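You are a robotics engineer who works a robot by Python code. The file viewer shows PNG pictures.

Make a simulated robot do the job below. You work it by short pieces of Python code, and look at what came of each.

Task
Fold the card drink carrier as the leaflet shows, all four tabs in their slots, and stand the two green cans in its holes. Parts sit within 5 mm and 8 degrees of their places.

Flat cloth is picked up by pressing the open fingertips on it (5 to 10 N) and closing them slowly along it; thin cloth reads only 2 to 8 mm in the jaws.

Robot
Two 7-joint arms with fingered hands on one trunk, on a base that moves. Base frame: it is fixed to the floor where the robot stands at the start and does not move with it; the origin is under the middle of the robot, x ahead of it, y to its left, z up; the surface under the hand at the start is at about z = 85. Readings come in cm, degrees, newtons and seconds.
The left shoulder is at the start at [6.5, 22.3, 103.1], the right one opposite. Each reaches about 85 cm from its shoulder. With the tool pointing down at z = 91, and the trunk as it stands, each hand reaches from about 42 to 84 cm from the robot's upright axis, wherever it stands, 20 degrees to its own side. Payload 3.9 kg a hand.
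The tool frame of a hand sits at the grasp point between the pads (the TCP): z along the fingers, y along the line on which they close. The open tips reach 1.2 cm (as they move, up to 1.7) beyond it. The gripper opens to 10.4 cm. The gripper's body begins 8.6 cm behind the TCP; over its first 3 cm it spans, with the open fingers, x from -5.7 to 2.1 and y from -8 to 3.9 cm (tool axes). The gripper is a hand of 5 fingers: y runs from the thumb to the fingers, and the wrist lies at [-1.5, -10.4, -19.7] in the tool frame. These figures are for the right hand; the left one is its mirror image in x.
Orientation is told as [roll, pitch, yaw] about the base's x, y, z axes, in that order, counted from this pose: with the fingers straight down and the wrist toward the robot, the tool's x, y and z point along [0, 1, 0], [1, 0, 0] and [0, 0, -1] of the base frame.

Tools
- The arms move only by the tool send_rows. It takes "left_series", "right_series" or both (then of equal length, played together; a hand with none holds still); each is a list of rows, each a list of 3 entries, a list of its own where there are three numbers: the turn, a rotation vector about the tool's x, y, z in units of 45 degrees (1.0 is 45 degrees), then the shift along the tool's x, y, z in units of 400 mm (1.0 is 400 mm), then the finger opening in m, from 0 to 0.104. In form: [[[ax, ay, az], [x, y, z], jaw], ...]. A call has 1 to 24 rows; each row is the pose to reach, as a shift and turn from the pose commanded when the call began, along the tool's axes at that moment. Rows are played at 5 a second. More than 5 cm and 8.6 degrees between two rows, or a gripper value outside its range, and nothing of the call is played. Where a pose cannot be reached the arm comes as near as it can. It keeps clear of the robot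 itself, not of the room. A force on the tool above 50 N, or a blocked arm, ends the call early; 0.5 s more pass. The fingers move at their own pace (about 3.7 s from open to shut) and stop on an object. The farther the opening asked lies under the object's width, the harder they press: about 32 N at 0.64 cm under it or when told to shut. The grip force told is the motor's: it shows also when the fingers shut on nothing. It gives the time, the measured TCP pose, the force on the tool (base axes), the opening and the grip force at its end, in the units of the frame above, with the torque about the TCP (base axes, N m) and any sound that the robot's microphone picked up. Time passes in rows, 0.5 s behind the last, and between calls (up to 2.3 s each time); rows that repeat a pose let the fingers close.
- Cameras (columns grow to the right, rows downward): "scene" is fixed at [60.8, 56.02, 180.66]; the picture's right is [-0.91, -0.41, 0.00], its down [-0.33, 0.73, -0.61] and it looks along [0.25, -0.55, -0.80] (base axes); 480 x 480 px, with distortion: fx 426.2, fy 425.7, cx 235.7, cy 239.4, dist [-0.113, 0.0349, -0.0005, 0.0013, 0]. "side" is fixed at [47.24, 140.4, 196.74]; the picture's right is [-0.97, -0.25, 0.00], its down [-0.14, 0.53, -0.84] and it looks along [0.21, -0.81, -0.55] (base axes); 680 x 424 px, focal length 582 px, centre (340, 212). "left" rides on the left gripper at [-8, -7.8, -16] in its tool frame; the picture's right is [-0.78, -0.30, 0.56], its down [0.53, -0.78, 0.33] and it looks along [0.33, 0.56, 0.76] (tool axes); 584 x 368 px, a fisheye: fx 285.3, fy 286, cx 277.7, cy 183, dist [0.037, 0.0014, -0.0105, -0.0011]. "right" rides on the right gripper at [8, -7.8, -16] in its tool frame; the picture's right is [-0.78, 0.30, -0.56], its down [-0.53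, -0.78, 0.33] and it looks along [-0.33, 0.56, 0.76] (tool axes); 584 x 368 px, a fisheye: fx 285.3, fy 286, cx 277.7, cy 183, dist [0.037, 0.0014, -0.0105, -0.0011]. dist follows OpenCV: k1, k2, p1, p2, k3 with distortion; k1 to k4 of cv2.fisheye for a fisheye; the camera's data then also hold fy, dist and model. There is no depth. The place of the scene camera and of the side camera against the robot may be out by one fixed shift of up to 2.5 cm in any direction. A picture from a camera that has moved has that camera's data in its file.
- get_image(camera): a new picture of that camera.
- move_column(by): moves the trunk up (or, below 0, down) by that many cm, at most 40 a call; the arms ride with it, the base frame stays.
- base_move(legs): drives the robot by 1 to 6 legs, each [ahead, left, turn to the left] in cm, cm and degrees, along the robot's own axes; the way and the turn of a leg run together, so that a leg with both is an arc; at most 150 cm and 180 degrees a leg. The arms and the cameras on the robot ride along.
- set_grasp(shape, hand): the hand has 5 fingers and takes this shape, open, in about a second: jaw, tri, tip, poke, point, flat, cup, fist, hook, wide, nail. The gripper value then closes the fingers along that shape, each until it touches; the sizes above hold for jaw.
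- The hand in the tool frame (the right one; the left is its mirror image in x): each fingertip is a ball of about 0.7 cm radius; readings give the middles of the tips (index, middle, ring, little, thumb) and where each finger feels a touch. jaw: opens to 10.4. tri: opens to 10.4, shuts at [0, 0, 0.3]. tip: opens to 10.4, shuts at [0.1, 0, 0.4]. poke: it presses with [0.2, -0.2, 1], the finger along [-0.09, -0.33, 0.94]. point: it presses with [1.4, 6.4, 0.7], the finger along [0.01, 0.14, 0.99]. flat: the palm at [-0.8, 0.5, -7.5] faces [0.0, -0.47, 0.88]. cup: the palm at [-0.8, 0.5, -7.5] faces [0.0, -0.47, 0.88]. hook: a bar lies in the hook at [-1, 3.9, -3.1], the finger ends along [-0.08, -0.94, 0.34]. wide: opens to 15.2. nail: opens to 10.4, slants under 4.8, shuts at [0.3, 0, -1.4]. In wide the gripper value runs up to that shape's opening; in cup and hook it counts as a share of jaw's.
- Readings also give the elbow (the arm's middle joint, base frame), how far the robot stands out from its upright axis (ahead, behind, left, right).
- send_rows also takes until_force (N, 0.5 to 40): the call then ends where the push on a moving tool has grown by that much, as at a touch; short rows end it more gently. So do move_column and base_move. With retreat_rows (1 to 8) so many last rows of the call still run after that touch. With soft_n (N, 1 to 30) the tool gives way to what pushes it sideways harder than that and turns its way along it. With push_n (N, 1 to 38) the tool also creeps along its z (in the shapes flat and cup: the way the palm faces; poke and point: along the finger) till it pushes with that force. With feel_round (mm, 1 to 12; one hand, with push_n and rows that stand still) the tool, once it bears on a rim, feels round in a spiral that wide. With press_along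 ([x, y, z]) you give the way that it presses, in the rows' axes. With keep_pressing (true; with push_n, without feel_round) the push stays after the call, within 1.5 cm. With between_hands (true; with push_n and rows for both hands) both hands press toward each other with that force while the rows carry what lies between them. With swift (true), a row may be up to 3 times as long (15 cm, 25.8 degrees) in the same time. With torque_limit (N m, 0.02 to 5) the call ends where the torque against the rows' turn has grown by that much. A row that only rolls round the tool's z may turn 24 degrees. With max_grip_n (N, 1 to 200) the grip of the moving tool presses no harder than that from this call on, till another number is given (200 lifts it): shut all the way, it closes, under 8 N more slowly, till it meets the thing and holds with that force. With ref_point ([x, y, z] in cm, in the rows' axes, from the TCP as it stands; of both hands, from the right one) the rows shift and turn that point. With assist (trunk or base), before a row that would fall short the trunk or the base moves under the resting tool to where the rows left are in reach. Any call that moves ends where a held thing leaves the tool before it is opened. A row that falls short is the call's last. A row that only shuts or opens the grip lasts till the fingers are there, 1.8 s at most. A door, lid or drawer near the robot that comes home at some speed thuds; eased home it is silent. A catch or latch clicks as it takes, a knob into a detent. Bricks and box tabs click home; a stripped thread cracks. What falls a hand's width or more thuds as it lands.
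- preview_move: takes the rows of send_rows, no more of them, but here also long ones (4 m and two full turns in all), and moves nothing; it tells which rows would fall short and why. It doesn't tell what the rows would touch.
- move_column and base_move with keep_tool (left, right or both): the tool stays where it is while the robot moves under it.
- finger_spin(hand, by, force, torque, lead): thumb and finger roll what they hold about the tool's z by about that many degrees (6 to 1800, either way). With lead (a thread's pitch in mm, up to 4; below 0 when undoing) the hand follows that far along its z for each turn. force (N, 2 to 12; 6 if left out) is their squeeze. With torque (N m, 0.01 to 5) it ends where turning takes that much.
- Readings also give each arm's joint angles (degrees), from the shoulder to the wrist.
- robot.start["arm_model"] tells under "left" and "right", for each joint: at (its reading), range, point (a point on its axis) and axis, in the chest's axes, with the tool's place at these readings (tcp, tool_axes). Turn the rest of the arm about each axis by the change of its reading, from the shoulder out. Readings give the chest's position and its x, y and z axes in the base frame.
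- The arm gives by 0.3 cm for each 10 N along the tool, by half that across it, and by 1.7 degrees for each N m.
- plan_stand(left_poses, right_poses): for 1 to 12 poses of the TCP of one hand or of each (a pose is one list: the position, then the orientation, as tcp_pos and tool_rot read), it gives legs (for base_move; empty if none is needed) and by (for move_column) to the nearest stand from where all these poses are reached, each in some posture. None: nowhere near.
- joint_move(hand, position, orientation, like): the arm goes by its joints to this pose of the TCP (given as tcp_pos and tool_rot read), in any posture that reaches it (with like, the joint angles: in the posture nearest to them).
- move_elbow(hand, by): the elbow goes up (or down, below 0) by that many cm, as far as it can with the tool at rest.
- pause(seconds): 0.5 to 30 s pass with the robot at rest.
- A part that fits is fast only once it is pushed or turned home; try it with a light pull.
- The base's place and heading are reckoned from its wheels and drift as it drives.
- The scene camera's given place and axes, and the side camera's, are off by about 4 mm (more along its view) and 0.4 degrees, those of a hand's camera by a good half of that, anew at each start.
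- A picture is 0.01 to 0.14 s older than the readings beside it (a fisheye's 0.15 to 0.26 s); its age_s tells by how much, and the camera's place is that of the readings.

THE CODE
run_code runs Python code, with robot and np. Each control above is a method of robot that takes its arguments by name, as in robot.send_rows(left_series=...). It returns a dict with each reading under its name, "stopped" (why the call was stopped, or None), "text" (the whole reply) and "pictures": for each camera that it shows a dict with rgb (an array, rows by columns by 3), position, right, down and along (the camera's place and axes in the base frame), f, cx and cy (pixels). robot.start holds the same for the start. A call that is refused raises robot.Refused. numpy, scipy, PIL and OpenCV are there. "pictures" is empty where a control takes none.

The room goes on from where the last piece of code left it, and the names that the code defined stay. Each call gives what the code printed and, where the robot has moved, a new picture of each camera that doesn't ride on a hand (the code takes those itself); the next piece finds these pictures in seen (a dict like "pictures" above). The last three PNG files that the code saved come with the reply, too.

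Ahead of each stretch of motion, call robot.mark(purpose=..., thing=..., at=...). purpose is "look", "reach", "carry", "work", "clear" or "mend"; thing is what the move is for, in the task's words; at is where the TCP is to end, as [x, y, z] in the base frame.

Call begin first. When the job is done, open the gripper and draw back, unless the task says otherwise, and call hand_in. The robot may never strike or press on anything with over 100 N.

Request:
begin()

```text
The code runs in /workdir/runs/start0.
clock: 0.0
left_tcp_pos: [45.01, 18.51, 112.58]
left_tool_rot: [0.0, 0.0, 0.0]
left_contact_force: [0.7, -0.3, -0.7]
left_moment: [0.02, 0.0, -0.03]
left_opening: 10.36
left_gripper_force: 0.1
left_shape: jaw
left_fingertips: [[-0.54, 5.89, 0.23], [1.1, 5.93, 0.41], [2.85, 5.97, -0.01], [4.35, 5.7, -1.85], [0.0, -5.9, 0.19]]
left_joint angles: [121.8, 42.0, -55.9, 107.6, 84.7, -115.3, 60.8]
left_elbow: [29.66, 43.01, 113.18]
right_tcp_pos: [54.17, -26.67, 113.36]
right_tool_rot: [-0.1, 0.1, 0.0]
right_contact_force: [0.2, -0.2, 0.2]
right_moment: [-0.01, -0.01, 0.01]
right_opening: 10.38
right_gripper_force: 0.1
right_shape: jaw
right_fingertips: [[0.53, 5.8, 0.28], [-1.14, 5.84, 0.37], [-2.83, 5.96, 0.0], [-4.3, 5.68, -1.9], [0.07, -5.91, 0.22]]
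right_joint angles: [116.7, 43.7, -53.6, 88.2, -107.0, 109.9, -143.4]
right_elbow: [29.96, -43.92, 110.92]
trunk travel left (down, up): [-15.8, 23.4]
robot x, y, heading: [0.27, 0.43, 0.0]
stands out: [61.8, 42.9, 50.8, 51.8]
chest position: [2.8, 0.06, 103.83]
chest axes: [[0.9807, 0.0001, -0.1954], [0.0, 1.0, 0.0002], [0.1954, -0.0002, 0.9807]]
at 0 s; pictures: scene, side
```

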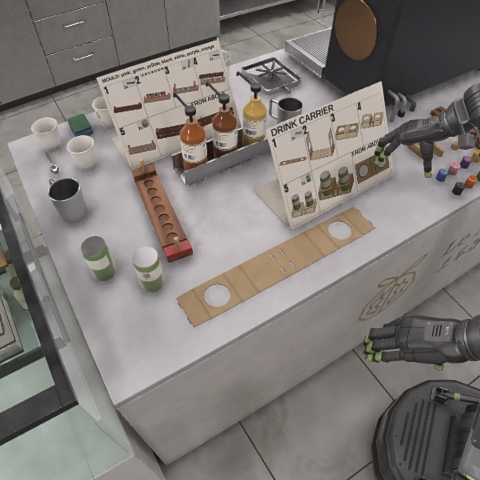

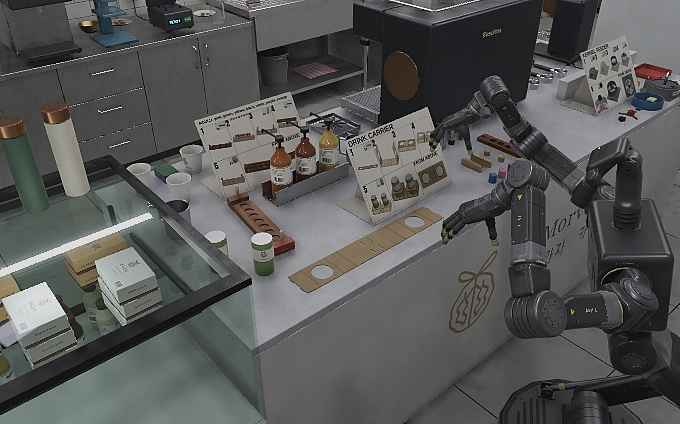

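```python
import cv2, json
from PIL import Image
print(robot.start.keys())
print(robot.start['arm_model'])
P={}
for c in ['scene','side','left','right']:
    r=robot.get_image(camera=c)
    P[c]=r['pictures'][c]
    print(c,{k:v for k,v in P[c].items() if k!='rgb'})
def save(im,name,s=1,box=None):
    if box: im=im[box[1]:box[3],box[0]:box[2]]
    im=cv2.resize(im,None,fx=s,fy=s,interpolation=cv2.INTER_CUBIC)
    Image.fromarray(im).save(name)
save(P['scene']['rgb'],'a.png',7,(255,75,405,235))
save(P['left']['rgb'],'b.png',2)
save(P['right']['rgb'],'c.png',2)
```

```text
dict_keys(['stopped', 'text', 'clock', 'left_tcp_pos', 'left_tool_rot', 'left_contact_force', 'left_moment', 'left_opening', 'left_gripper_force', 'left_shape', 'left_fingertips', 'left_joint angles', 'left_elbow', 'right_tcp_pos', 'right_tool_rot', 'right_contact_force', 'right_moment', 'right_opening', 'right_gripper_force', 'right_shape', 'right_fingertips', 'right_joint angles', 'right_elbow', 'trunk travel left (down, up)', 'robot x, y, heading', 'stands out', 'chest position', 'chest axes', 'pictures', 'arm_model'])
{'left': {'at': [121.85, 42.03, -55.92, 107.64, 84.69, -115.27, 60.77], 'range': [[-66.0, 170.0], [-23.0, 147.0], [-147.0, 147.0], [2.0, 144.0], [-164.0, 164.0], [-115.0, 115.0], [-172.0, 172.0]], 'point': [[3.77, 15.38, 0.03], [3.77, 22.33, 0.03], [9.96, 28.91, 3.89], [24.76, 43.04, 14.44], [25.82, 36.31, 21.6], [25.3, 20.08, 34.22], [29.4, 20.08, 30.56]], 'axis': [[0.0, -1.0, 0.0002], [-0.5295, 0.0002, 0.8483], [-0.6301, -0.6696, -0.3931], [0.7568, -0.4164, -0.5039], [0.0254, 0.789, -0.6139], [-0.5802, -0.4884, -0.6518], [-0.747, 0.0002, 0.6648]], 'slides': [False, False, False, False, False, False, False], 'tcp': [39.41, 18.58, 16.93], 'tool_axes': [[0.0, 1.0, -0.0003], [0.9805, 0.0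, 0.1964], [0.1964, -0.0003, -0.9805]]}, 'right': {'at': [116.73, 43.69, -53.6, 88.22, -107.02, 109.9, -143.42], 'range': [[-66.0, 170.0], [-23.0, 147.0], [-147.0, 147.0], [2.0, 144.0], [-164.0, 164.0], [-115.0, 115.0], [-172.0, 172.0]], 'point': [[3.77, -15.33, 0.03], [3.77, -22.28, 0.04], [10.11, -29.07, 3.25], [25.36, -43.74, 12.3], [29.03, -39.73, 20.56], [34.13, -28.21, 36.81], [38.23, -28.21, 33.15]], 'axis': [[0.0, -1.0, 0.0002], [0.4517, -0.0002, -0.8922], [0.6451, -0.6907, 0.3268], [-0.7293, -0.429, 0.533], [0.2479, 0.5605, 0.7902], [-0.3964, 0.8029, -0.4452], [0.7469, 0.0001, -0.6649]], 'slides': [False, False, False, False, False, False, False], 'tcp': [48.24, -26.71, 19.51], 'tool_axes': [[-0.0002, 1.0, -0.0001], [0.9805, 0.0002, 0.1963], [0.1963, -0.0001, -0.9805]]}}
scene {'position': array([ 60.8 ,  56.02, 180.66]), 'right': array([-0.9122, -0.4098,  0.    ]), 'down': array([-0.3262,  0.7261, -0.6052]), 'along': array([ 0.248 , -0.5521, -0.796 ]), 'f': 426.2, 'cx': 235.7, 'cy': 239.4, 'fy': 425.7, 'dist': array([-0.113 ,  0.0349, -0.0005,  0.0013,  0.    ]), 'model': 'radial', 'age_s': 0.041}
side {'position': array([ 47.24, 140.4 , 196.74]), 'right': array([-0.9681, -0.2507,  0.    ]), 'down': array([-0.137 ,  0.5291, -0.8374]), 'along': array([ 0.2099, -0.8107, -0.5465]), 'f': 582.5, 'cx': 340.0, 'cy': 212.0, 'age_s': 0.037}
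left {'position': array([ 37.22,  10.36, 128.52]), 'right': array([-0.2968, -0.7754, -0.5574]), 'down': array([-0.777 ,  0.5355, -0.3311]), 'along': array([ 0.5552,  0.3348, -0.7614]), 'f': 285.3, 'cx': 277.7, 'cy': 183.0, 'fy': 286.0, 'dist': array([ 0.037 ,  0.0014, -0.0105, -0.0011]), 'model': 'fisheye', 'age_s': 0.245}
right {'position': array([ 46.51, -18.69, 129.39]), 'right': array([ 0.2958, -0.7753,  0.558 ]), 'down': array([-0.777 , -0.5351, -0.3314]), 'along': array([ 0.5555, -0.3356, -0.7607]), 'f': 285.3, 'cx': 277.7, 'cy': 183.0, 'fy': 286.0, 'dist': array([ 0.037 ,  0.0014, -0.0105, -0.0011]), 'model': 'fisheye', 'age_s': 0.173}
at 0 s; pictures: a.png, b.png, c.png
```

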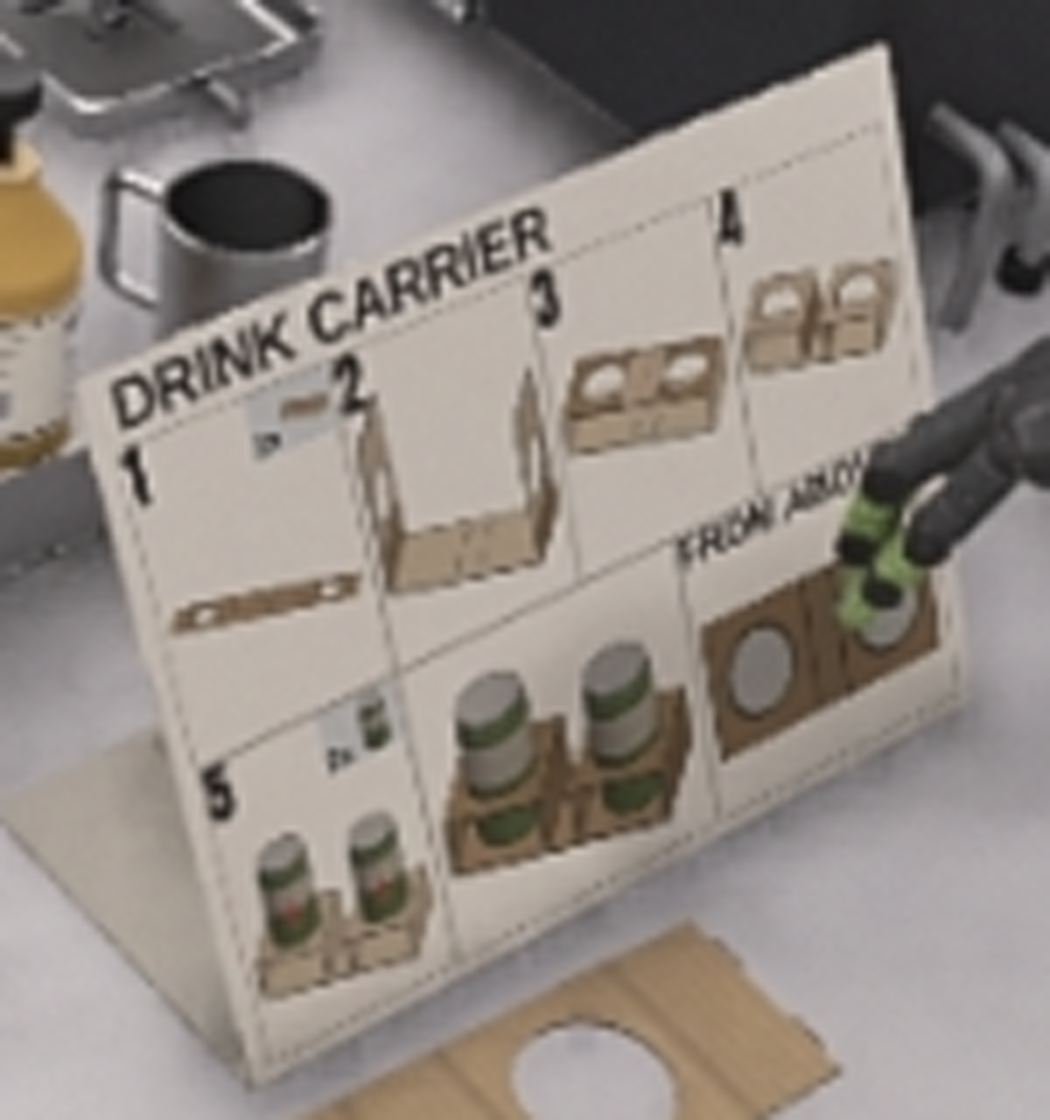

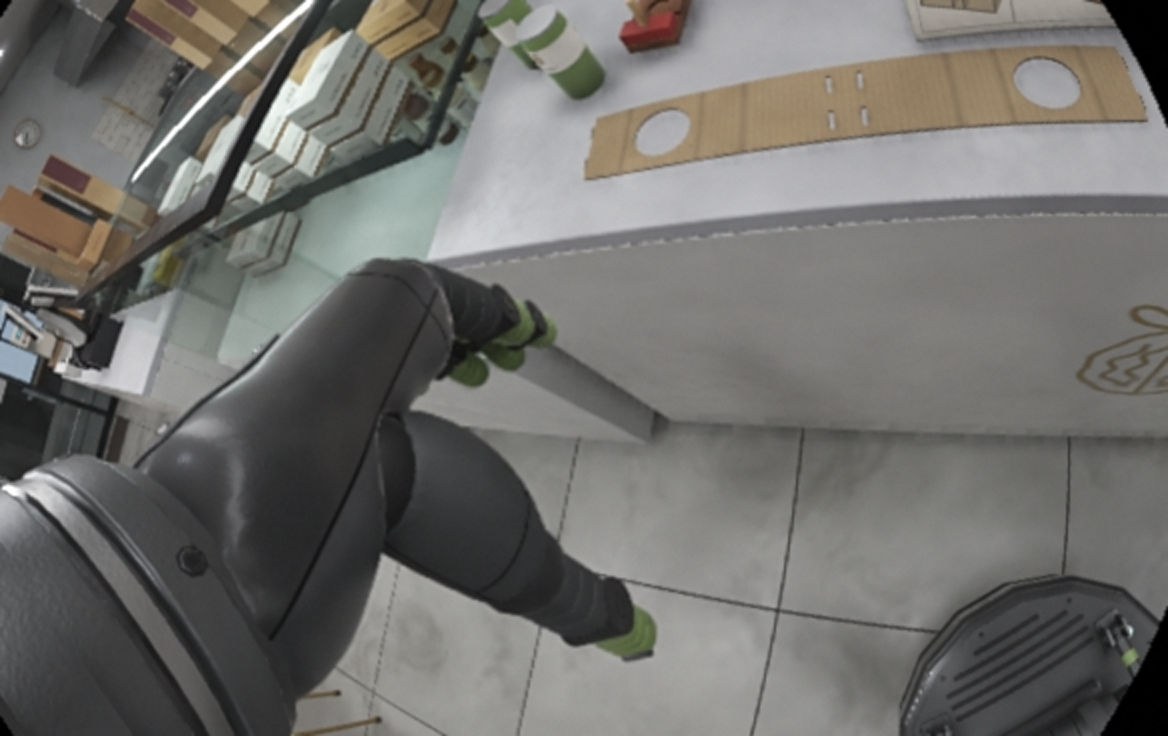

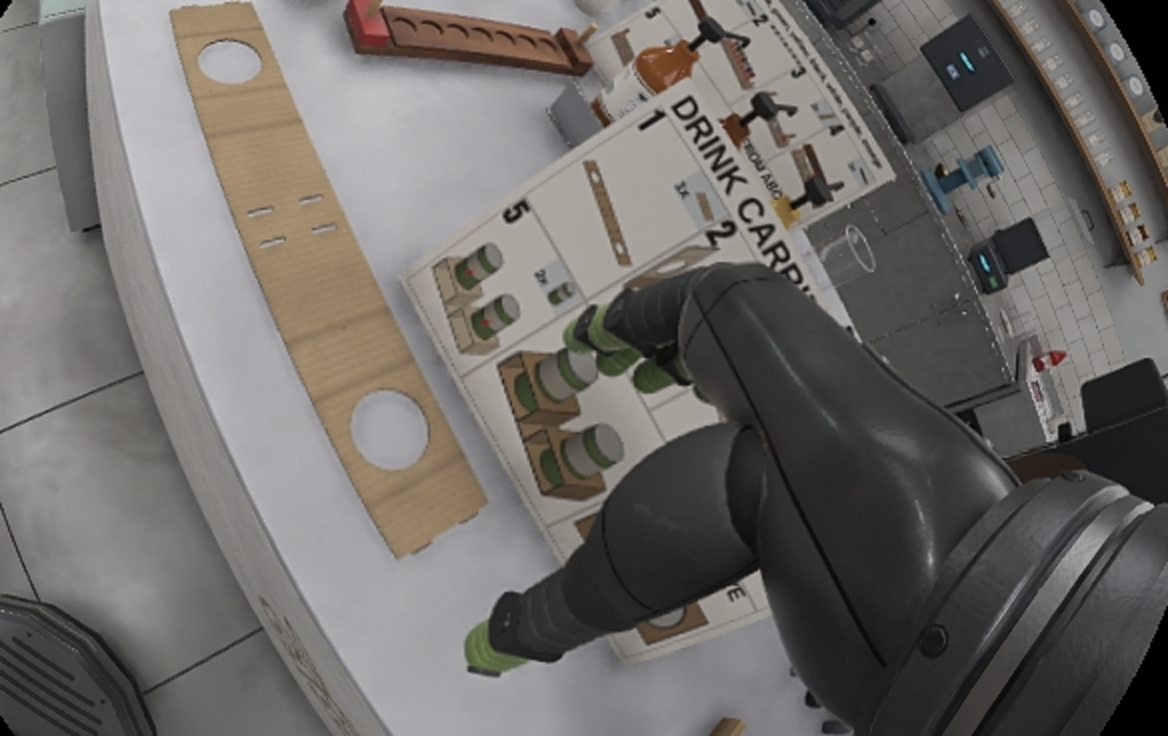

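```python
from scipy.spatial.transform import Rotation as Rot
def camR(c): return np.array([c['right'],c['down'],c['along']],float)
def proj(c,X):
    X=np.asarray(X,float); sh=X.shape[:-1]
    q=(X.reshape(-1,3)-c['position'])@camR(c).T
    fx=c['f']; fy=c.get('fy',fx); m=c.get('model')
    if m=='fisheye':
        r=np.hypot(q[:,0],q[:,1]); th=np.arctan2(r,q[:,2]); k=c['dist']
        thd=th*(1+k[0]*th**2+k[1]*th**4+k[2]*th**6+k[3]*th**8)
        thd=np.where(th>1.45,10,thd)
        x=q[:,0]/np.maximum(r,1e-9)*thd; y=q[:,1]/np.maximum(r,1e-9)*thd
    else:
        x=q[:,0]/q[:,2]; y=q[:,1]/q[:,2]
        if m=='radial':
            k1,k2,p1,p2,k3=c['dist']; r2=x*x+y*y; s=1+k1*r2+k2*r2**2+k3*r2**3
            x,y=x*s+2*p1*x*y+p2*(r2+2*x*x), y*s+p1*(r2+2*y*y)+2*p2*x*y
    return np.stack([fx*x+c['cx'],fy*y+c['cy']],-1).reshape(*sh,2)
def ray(c,uv):
    fx=c['f']; fy=c.get('fy',fx); m=c.get('model')
    K=np.array([[fx,0,c['cx']],[0,fy,c['cy']],[0,0,1.]]); p=np.array(uv,float).reshape(1,1,2)
    if m=='fisheye': n=cv2.fisheye.undistortPoints(p,K,np.array(c['dist'],float)).ravel()
    elif m=='radial': n=cv2.undistortPoints(p,K,np.array(c['dist'],float)).ravel()
    else: n=np.array([(uv[0]-c['cx'])/fx,(uv[1]-c['cy'])/fy])
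    d=np.array([n[0],n[1],1])@camR(c); return d/np.linalg.norm(d)
def onz(c,uv,z):
    d=ray(c,uv); return c['position']+d*(z-c['position'][2])/d[2]
def tri(obs):
    A=np.zeros((3,3));b=np.zeros(3)
    for c,uv in obs:
        d=ray(c,uv);M=np.eye(3)-np.outer(d,d);A+=M;b+=M@c['position']
    X=np.linalg.solve(A,b)
    return X,[float(np.linalg.norm(np.cross(X-c['position'],ray(c,uv)))) for c,uv in obs]
def grab(cam,n=4):
    ims=[robot.get_image(camera=cam)['pictures'][cam] for _ in range(n)]
    c=dict(ims[-1]); c['rgb']=np.mean([i['rgb'] for i in ims],0).round().astype(np.uint8); return c
def ortho(c,z,xr,yr,s=14,grid=True):
    # picture right = -y, up = +x
    ys=np.arange(yr[1],yr[0],-1/s); xs=np.arange(xr[1],xr[0],-1/s)
    Y,X=np.meshgrid(ys,xs); uv=proj(c,np.stack([X,Y,np.full_like(X,z)],-1)).astype(np.float32)
    im=cv2.remap(c['rgb'],uv[...,0],uv[...,1],cv2.INTER_CUBIC)
    if grid:
        for y in range(int(np.ceil(yr[0]/5))*5,int(yr[1])+1,5):
            u=int(round((yr[1]-y)*s)); cv2.line(im,(u,0),(u,10),(255,0,0),1); cv2.putText(im,str(y),(u+2,20),0,0.4,(255,0,0),1)
            for x in range(int(np.ceil(xr[0]/5))*5,int(xr[1])+1,5):
                v=int(round((xr[1]-x)*s)); cv2.circle(im,(u,v),1,(255,0,0),-1)
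        for x in range(int(np.ceil(xr[0]/5))*5,int(xr[1])+1,5):
            v=int(round((xr[1]-x)*s)); cv2.putText(im,str(x),(2,v),0,0.4,(255,0,0),1)
    return im
np.set_printoptions(precision=2,suppress=True,linewidth=160)
P0={c:grab(c,8) for c in ['scene','side','left','right']}
ims=[ortho(P0[c],85,(50,80),(-40,40),16) for c in ['scene','left','right']]
save(np.vstack(ims),'a.png')
save(ortho(P0['scene'],85,(35,125),(-70,55),10),'b.png')
save(P0['scene']['rgb'],'c.png',4,(60,150,400,350))
```

```text
at 0 s; pictures: a.png, b.png, c.png
```

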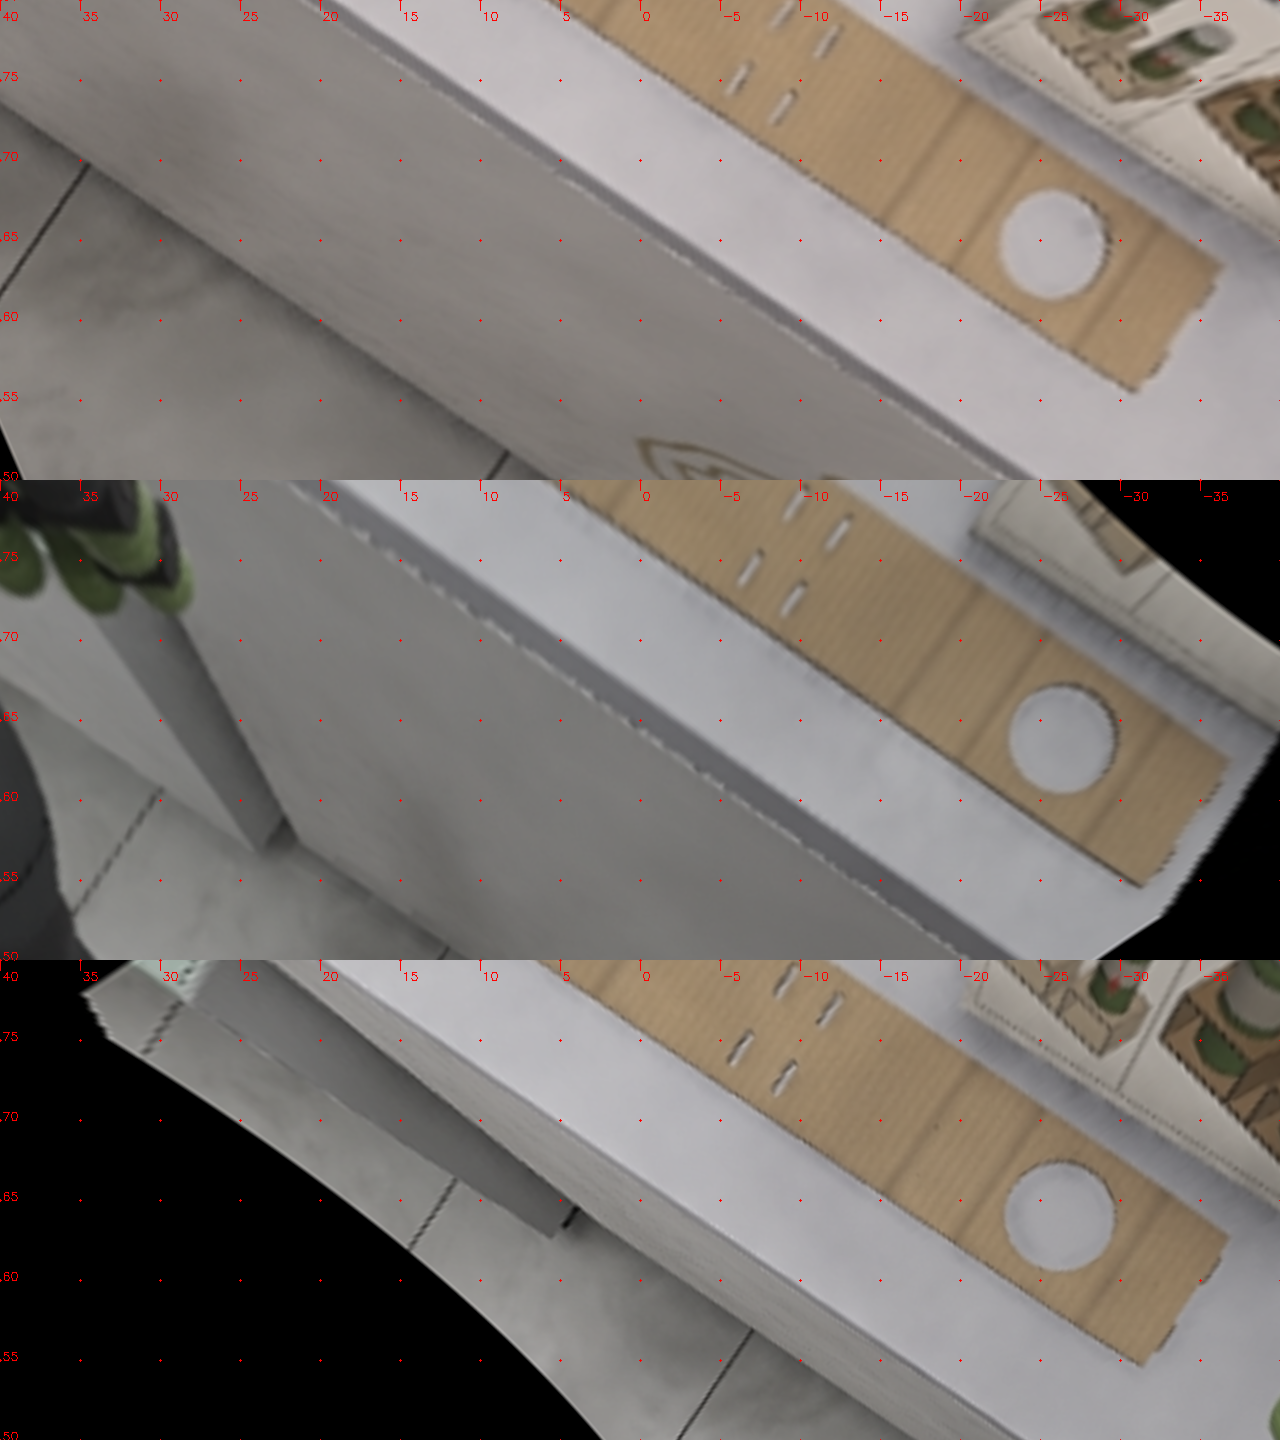

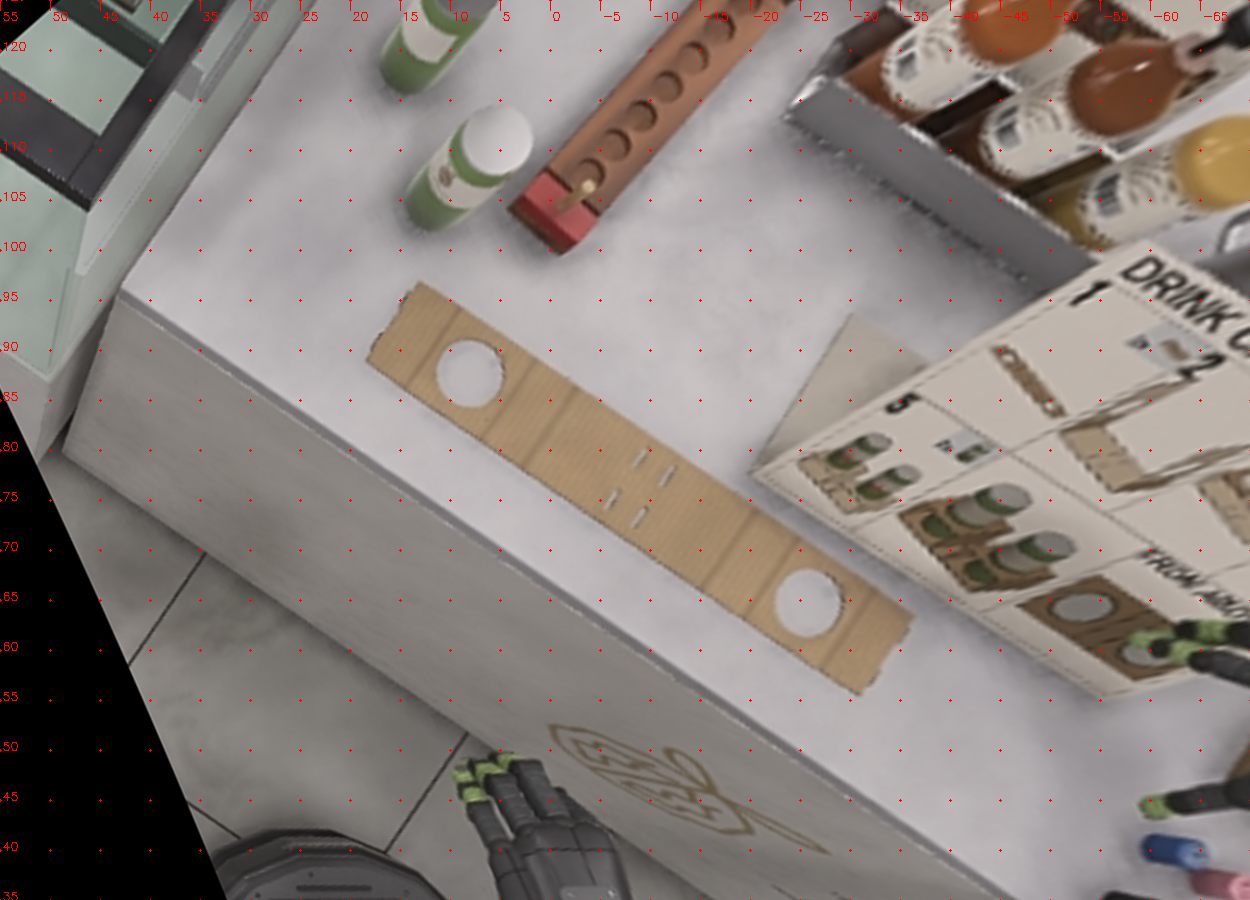

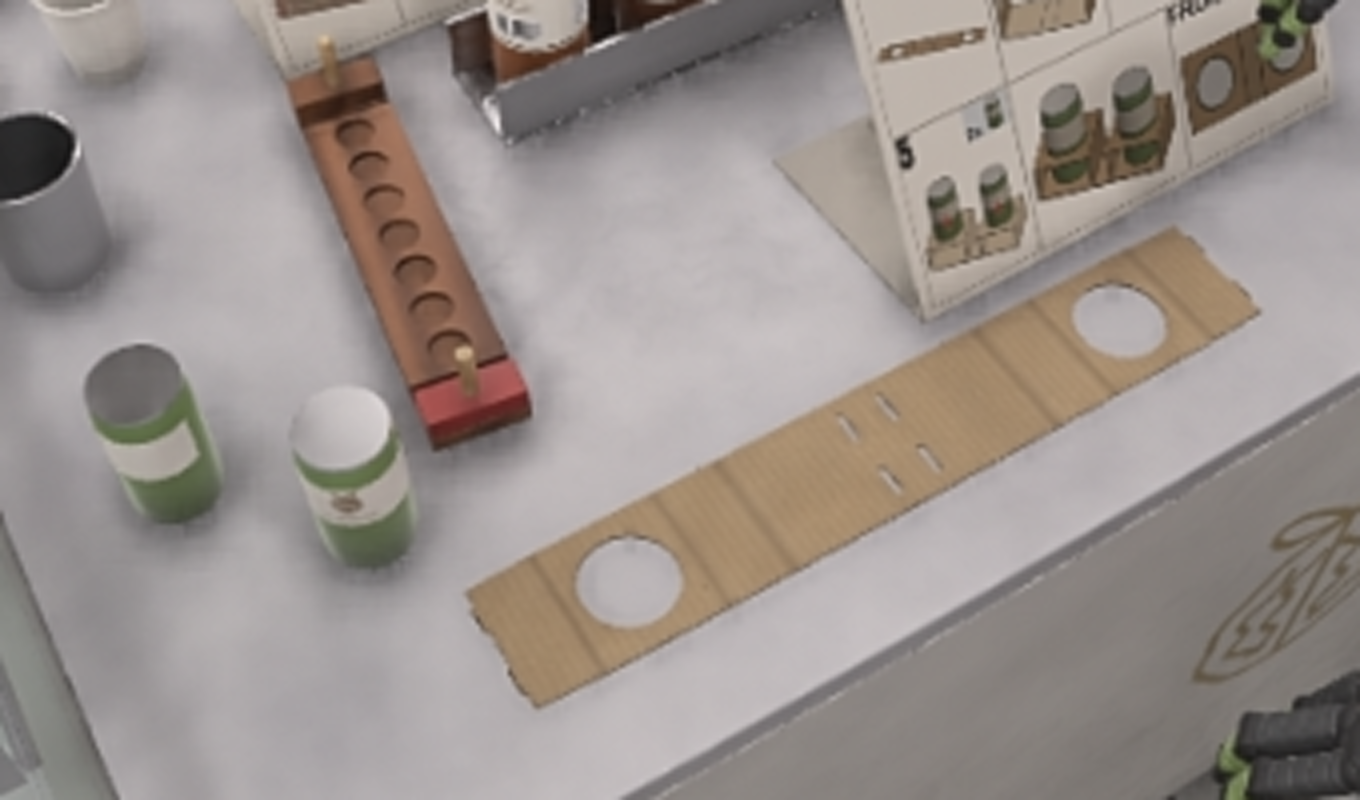

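```python
TH=-34.2; O=np.array([76.0,-9.2,0.])
RW=Rot.from_euler('z',TH,degrees=True).as_matrix()
def W2B(p): return np.asarray(p,float)@RW.T+O
def B2W(p): return (np.asarray(p,float)-O)@RW
def camW(c):
    d=dict(c); d['position']=B2W(c['position'])
    for k in ['right','down','along']: d[k]=np.asarray(c[k])@RW
    return d
ims=[ortho(camW(P0[c]),85.2,(-13,10),(-35,35),22) for c in ['scene','left','right']]
save(np.vstack(ims),'a.png')
ims=[ortho(camW(P0[c]),85.2,(-7,7),(-33,4),40) for c in ['scene','left','right']]
save(np.vstack(ims),'b.png')
save(P0['right']['rgb'],'c.png',7,(190,100,340,270))
```

```text
at 0 s; pictures: a.png, b.png, c.png
```

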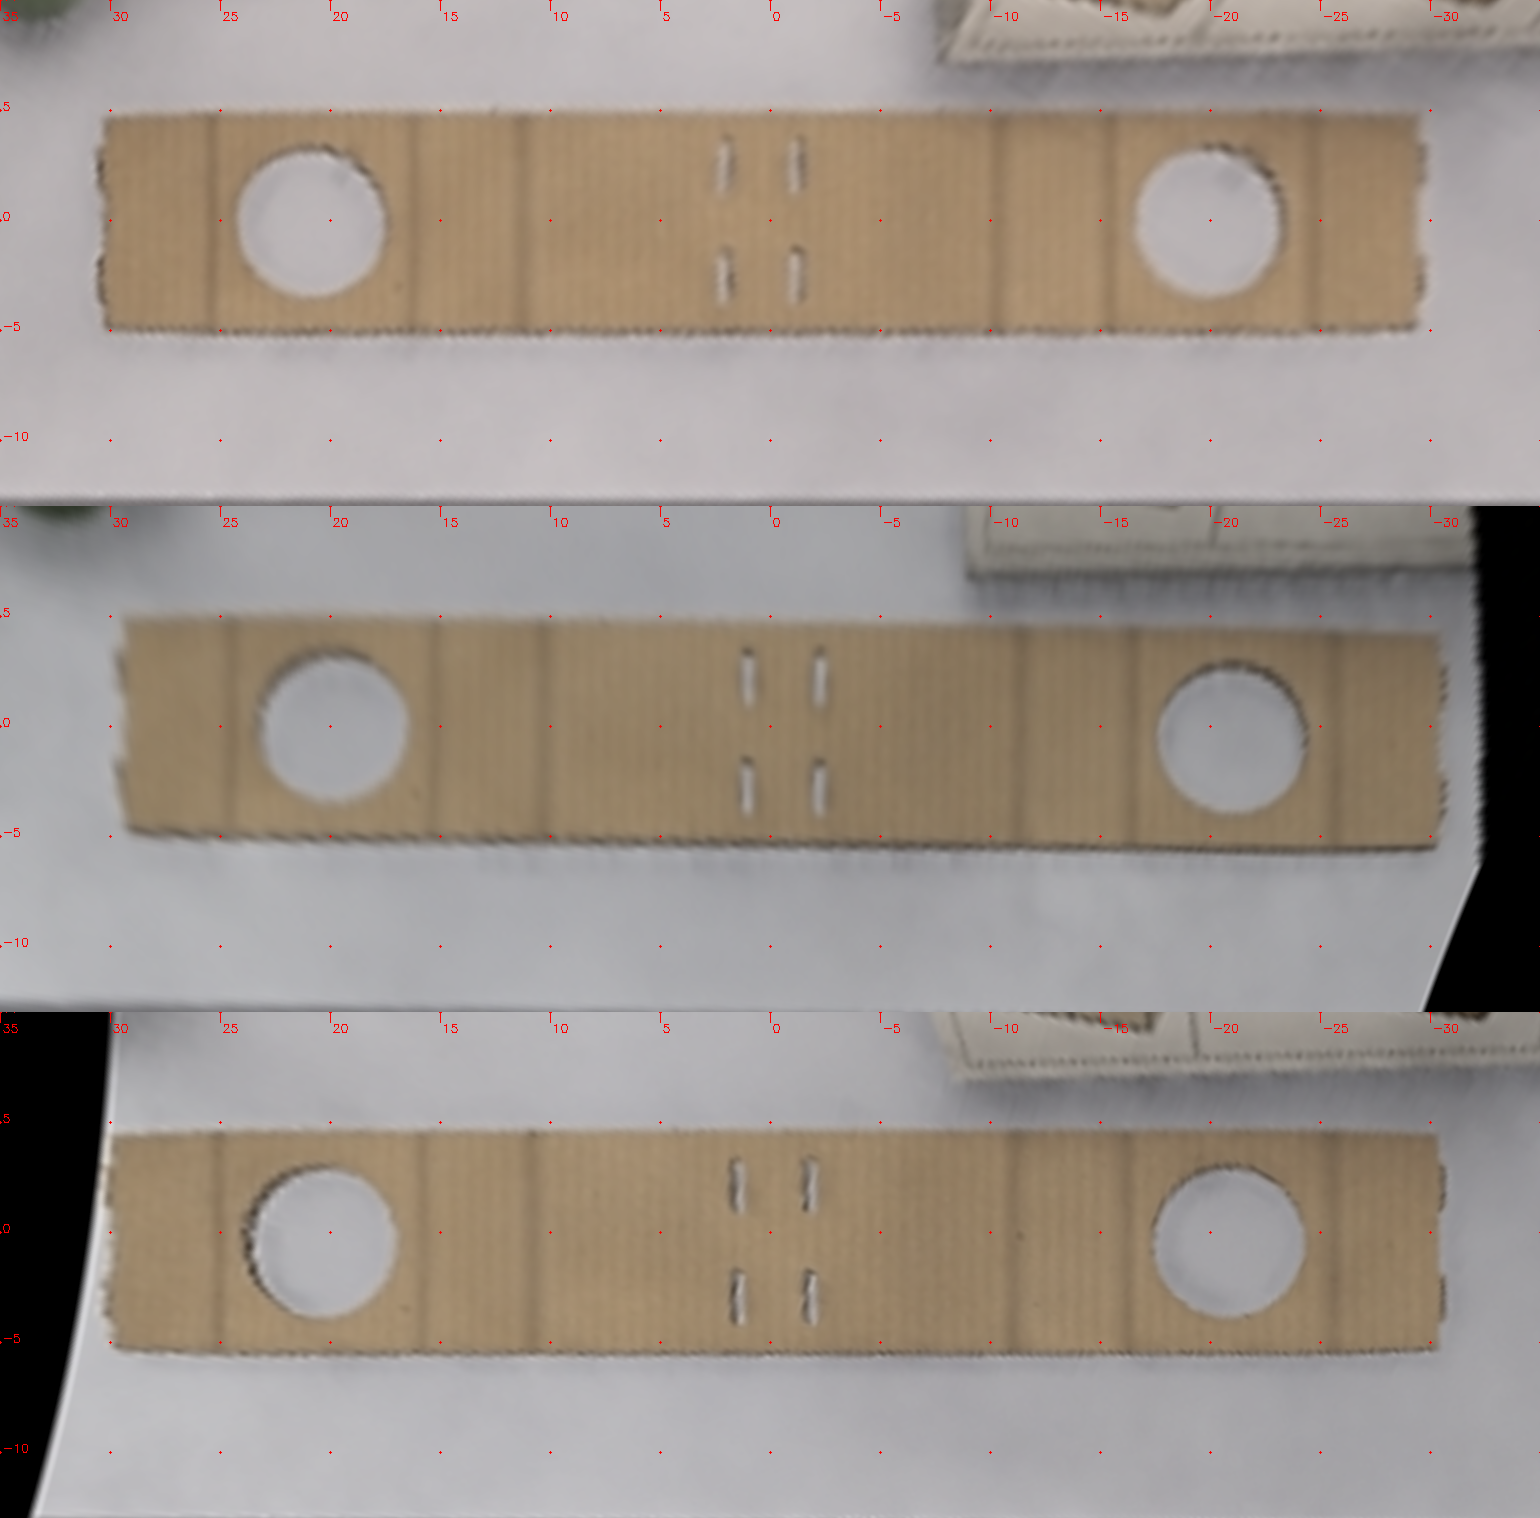

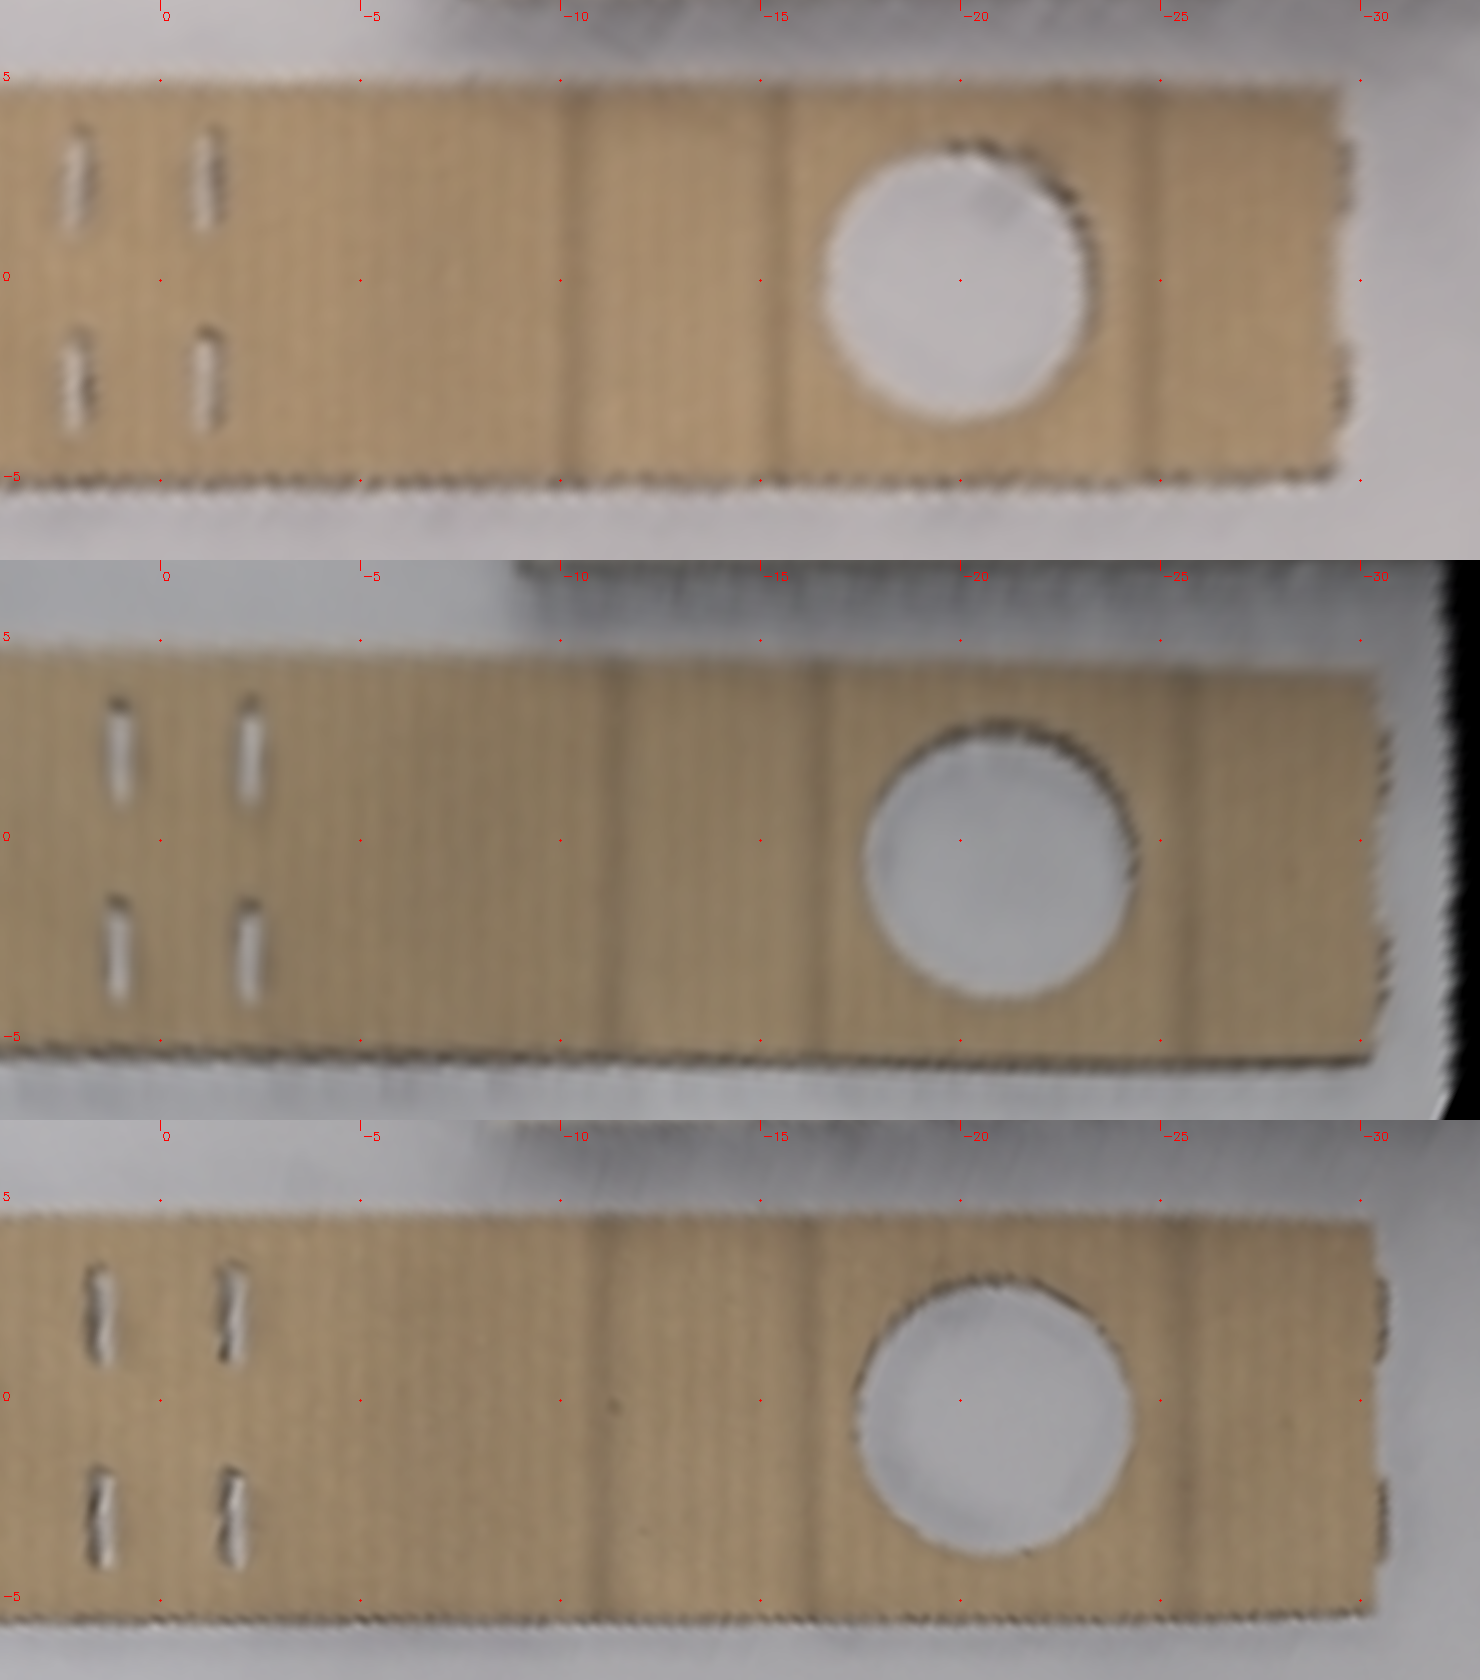

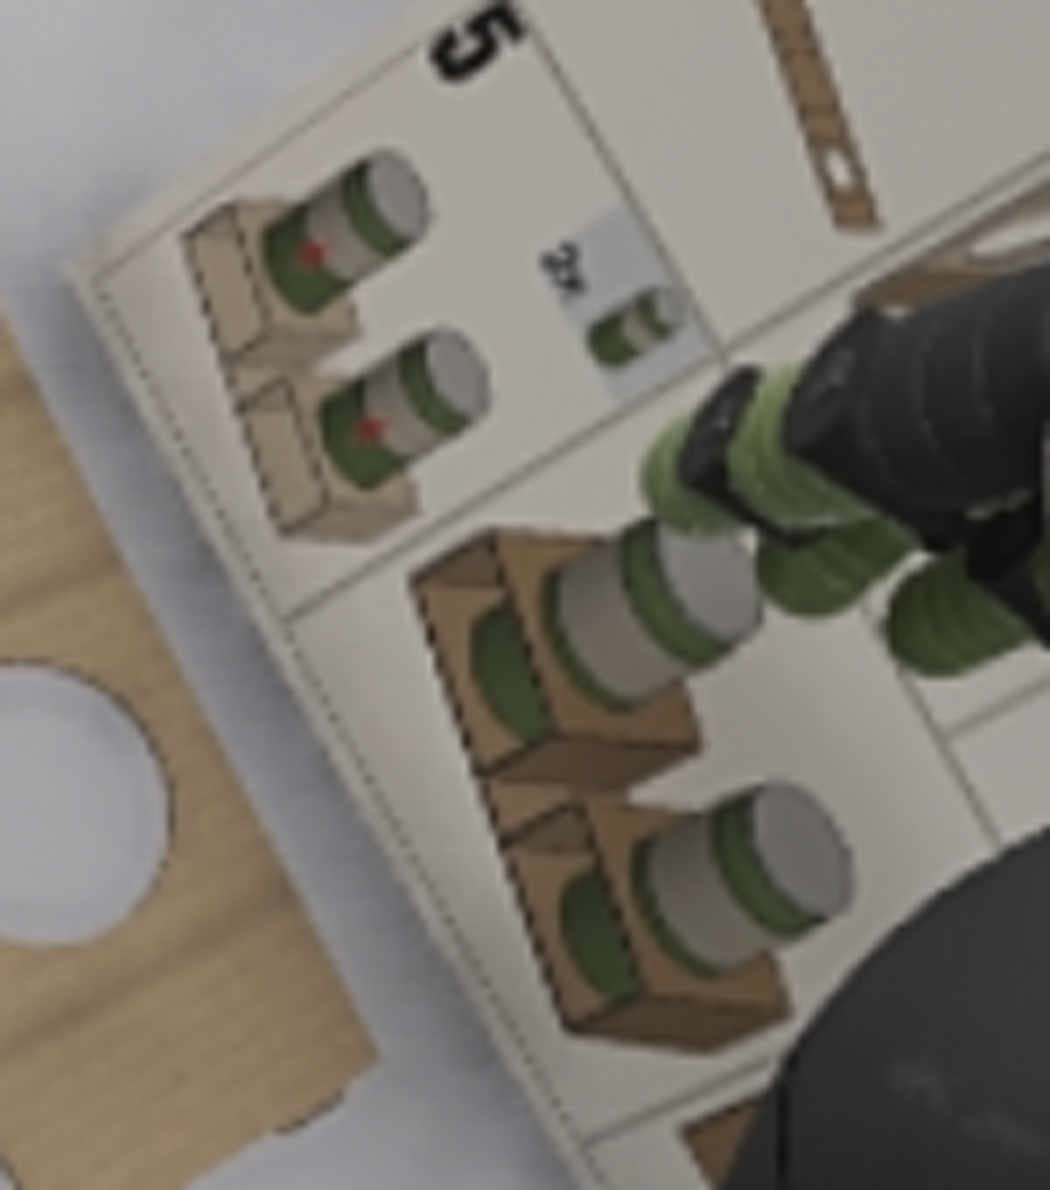

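```python
AM=robot.start['arm_model']
R0=np.array([[0,1,0],[1,0,0],[0,0,-1.]]).T
def rpy2R(r): return Rot.from_euler('xyz',r,degrees=True).as_matrix()@R0
def R2rpy(R): return Rot.from_matrix(R@R0.T).as_euler('xyz',degrees=True)
def rodr(a,t):
    K=np.array([[0,-a[2],a[1]],[a[2],0,-a[0]],[-a[1],a[0],0]]); return np.eye(3)+np.sin(t)*K+(1-np.cos(t))*K@K
MD={h:dict(at=np.array(AM[h]['at']),rng=np.array(AM[h]['range']),pt=np.array(AM[h]['point']),ax=np.array([a/np.linalg.norm(a) for a in np.array(AM[h]['axis'])]),tcp=np.array(AM[h]['tcp']),R=Rot.from_matrix(np.array(AM[h]['tool_axes']).T).as_matrix()) for h in AM}
def fk(h,q):
    m=MD[h]; R=np.eye(3); t=np.zeros(3); pts=[];axs=[]
    for i in range(7):
        pts.append(R@m['pt'][i]+t); axs.append(R@m['ax'][i])
        Ri=rodr(m['ax'][i],np.radians(q[i]-m['at'][i]))
        t=R@(m['pt'][i]-Ri@m['pt'][i])+t; R=R@Ri
    return R@m['tcp']+t,R@m['R'],np.array(pts),np.array(axs)
S=robot.start
Cp=np.array(S['chest position']); CR=np.array(S['chest axes']).T
for h in ['left','right']:
    p,R,pts,axs=fk(h,S[h+'_joint angles']); print(h,CR@p+Cp,R2rpy(CR@R)); print((pts@CR.T+Cp))
    print('in tool: wrist',R.T@(pts[5]-p),'j7 pt',R.T@(pts[6]-p),'j7 ax',R.T@axs[6])
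    p,R,pts,axs=fk(h,[0,0,0,90,0,0,0]); print('neutral',p,'\n',R,'\n',pts,'\n',axs)
print(S['text'])
print('robot W',B2W([0.27,0.43,0]))
save(ortho(camW(P0['scene']),85,(-50,60),(-70,70),9),'a.png')
save(P0['side']['rgb'],'b.png',2.3)
save(P0['scene']['rgb'],'c.png',2.5)
```

```text
left [ 44.77  18.63 112.71] [-0.03  0.02  0.03]
[[  6.5   15.44 103.13]
 [  6.5   22.39 103.13]
 [ 13.33  28.97 105.7 ]
 [ 29.92  43.09 113.15]
 [ 32.37  36.36 119.96]
 [ 34.33  20.13 132.44]
 [ 37.63  20.13 128.05]]
in tool: wrist [  1.49 -10.44 -19.72] j7 pt [  1.5   -7.14 -15.33] j7 ax [-0.  -0.6 -0.8]
neutral [ 58.12  20.82 -38.16] 
 [[ 0.   0.6  0.8]
 [ 1.   0.  -0. ]
 [-0.   0.8 -0.6]] 
 [[  3.77  15.38   0.03]
 [  3.77  22.33   0.03]
 [  3.79  22.33  -9.8 ]
 [  5.83  22.33 -32.73]
 [ 15.52  22.33 -34.71]
 [ 36.08  22.33 -34.67]
 [ 41.58  22.32 -34.67]] 
 [[ 0. -1.  0.]
 [ 1.  0.  0.]
 [-0.  0.  1.]
 [ 0. -1.  0.]
 [-1. -0. -0.]
 [ 0. -1.  0.]
 [-1. -0. -0.]]
right [ 53.93 -26.66 113.51] [ 0.04 -0.   -0.01]
[[  6.5  -15.27 103.12]
 [  6.51 -22.22 103.13]
 [ 13.35 -29.01 105.03]
 [ 30.07 -43.68 110.92]
 [ 35.29 -39.68 118.3 ]
 [ 43.49 -28.17 133.24]
 [ 46.79 -28.17 128.84]]
in tool: wrist [ -1.5  -10.44 -19.73] j7 pt [ -1.5   -7.14 -15.34] j7 ax [0.  0.6 0.8]
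neutral [ 58.15 -20.79 -38.14] 
 [[ 0.   0.6  0.8]
 [ 1.   0.  -0. ]
 [-0.   0.8 -0.6]] 
 [[  3.77 -15.33   0.03]
 [  3.78 -22.28   0.03]
 [  3.8  -22.28  -9.8 ]
 [  5.85 -22.28 -32.72]
 [ 15.53 -22.29 -34.7 ]
 [ 36.1  -22.28 -34.65]
 [ 41.59 -22.29 -34.64]] 
 [[ 0. -1.  0.]
 [-1. -0. -0.]
 [ 0. -0. -1.]
 [-0. -1.  0.]
 [ 1.  0.  0.]
 [-0. -1.  0.]
 [ 1. -0.  0.]]
clock: 0.0
left_tcp_pos: [45.01, 18.51, 112.58]
left_tool_rot: [0.0, 0.0, 0.0]
left_contact_force: [0.7, -0.3, -0.7]
left_moment: [0.02, 0.0, -0.03]
left_opening: 10.36
left_gripper_force: 0.1
left_shape: jaw
left_fingertips: [[-0.54, 5.89, 0.23], [1.1, 5.93, 0.41], [2.85, 5.97, -0.01], [4.35, 5.7, -1.85], [0.0, -5.9, 0.19]]
left_joint angles: [121.8, 42.0, -55.9, 107.6, 84.7, -115.3, 60.8]
left_elbow: [29.66, 43.01, 113.18]
right_tcp_pos: [54.17, -26.67, 113.36]
right_tool_rot: [-0.1, 0.1, 0.0]
right_contact_force: [0.2, -0.2, 0.2]
right_moment: [-0.01, -0.01, 0.01]
right_opening: 10.38
right_gripper_force: 0.1
right_shape: jaw
right_fingertips: [[0.53, 5.8, 0.28], [-1.14, 5.84, 0.37], [-2.83, 5.96, 0.0], [-4.3, 5.68, -1.9], [0.07, -5.91, 0.22]]
right_joint angles: [116.7, 43.7, -53.6, 88.2, -107.0, 109.9, -143.4]
right_elbow: [29.96, -43.92, 110.92]
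trunk travel left (down, up): [-15.8, 23.4]
robot x, y, heading: [0.27, 0.43, 0.0]
stands out: [61.8, 42.9, 50.8, 51.8]
chest position: [2.8, 0.06, 103.83]
chest axes: [[0.9807, 0.0001, -0.1954], [0.0, 1.0, 0.0002], [0.1954, -0.0002, 0.9807]]
robot W [-68.05 -34.6    0.  ]
at 0 s; pictures: a.png, b.png, c.png
```

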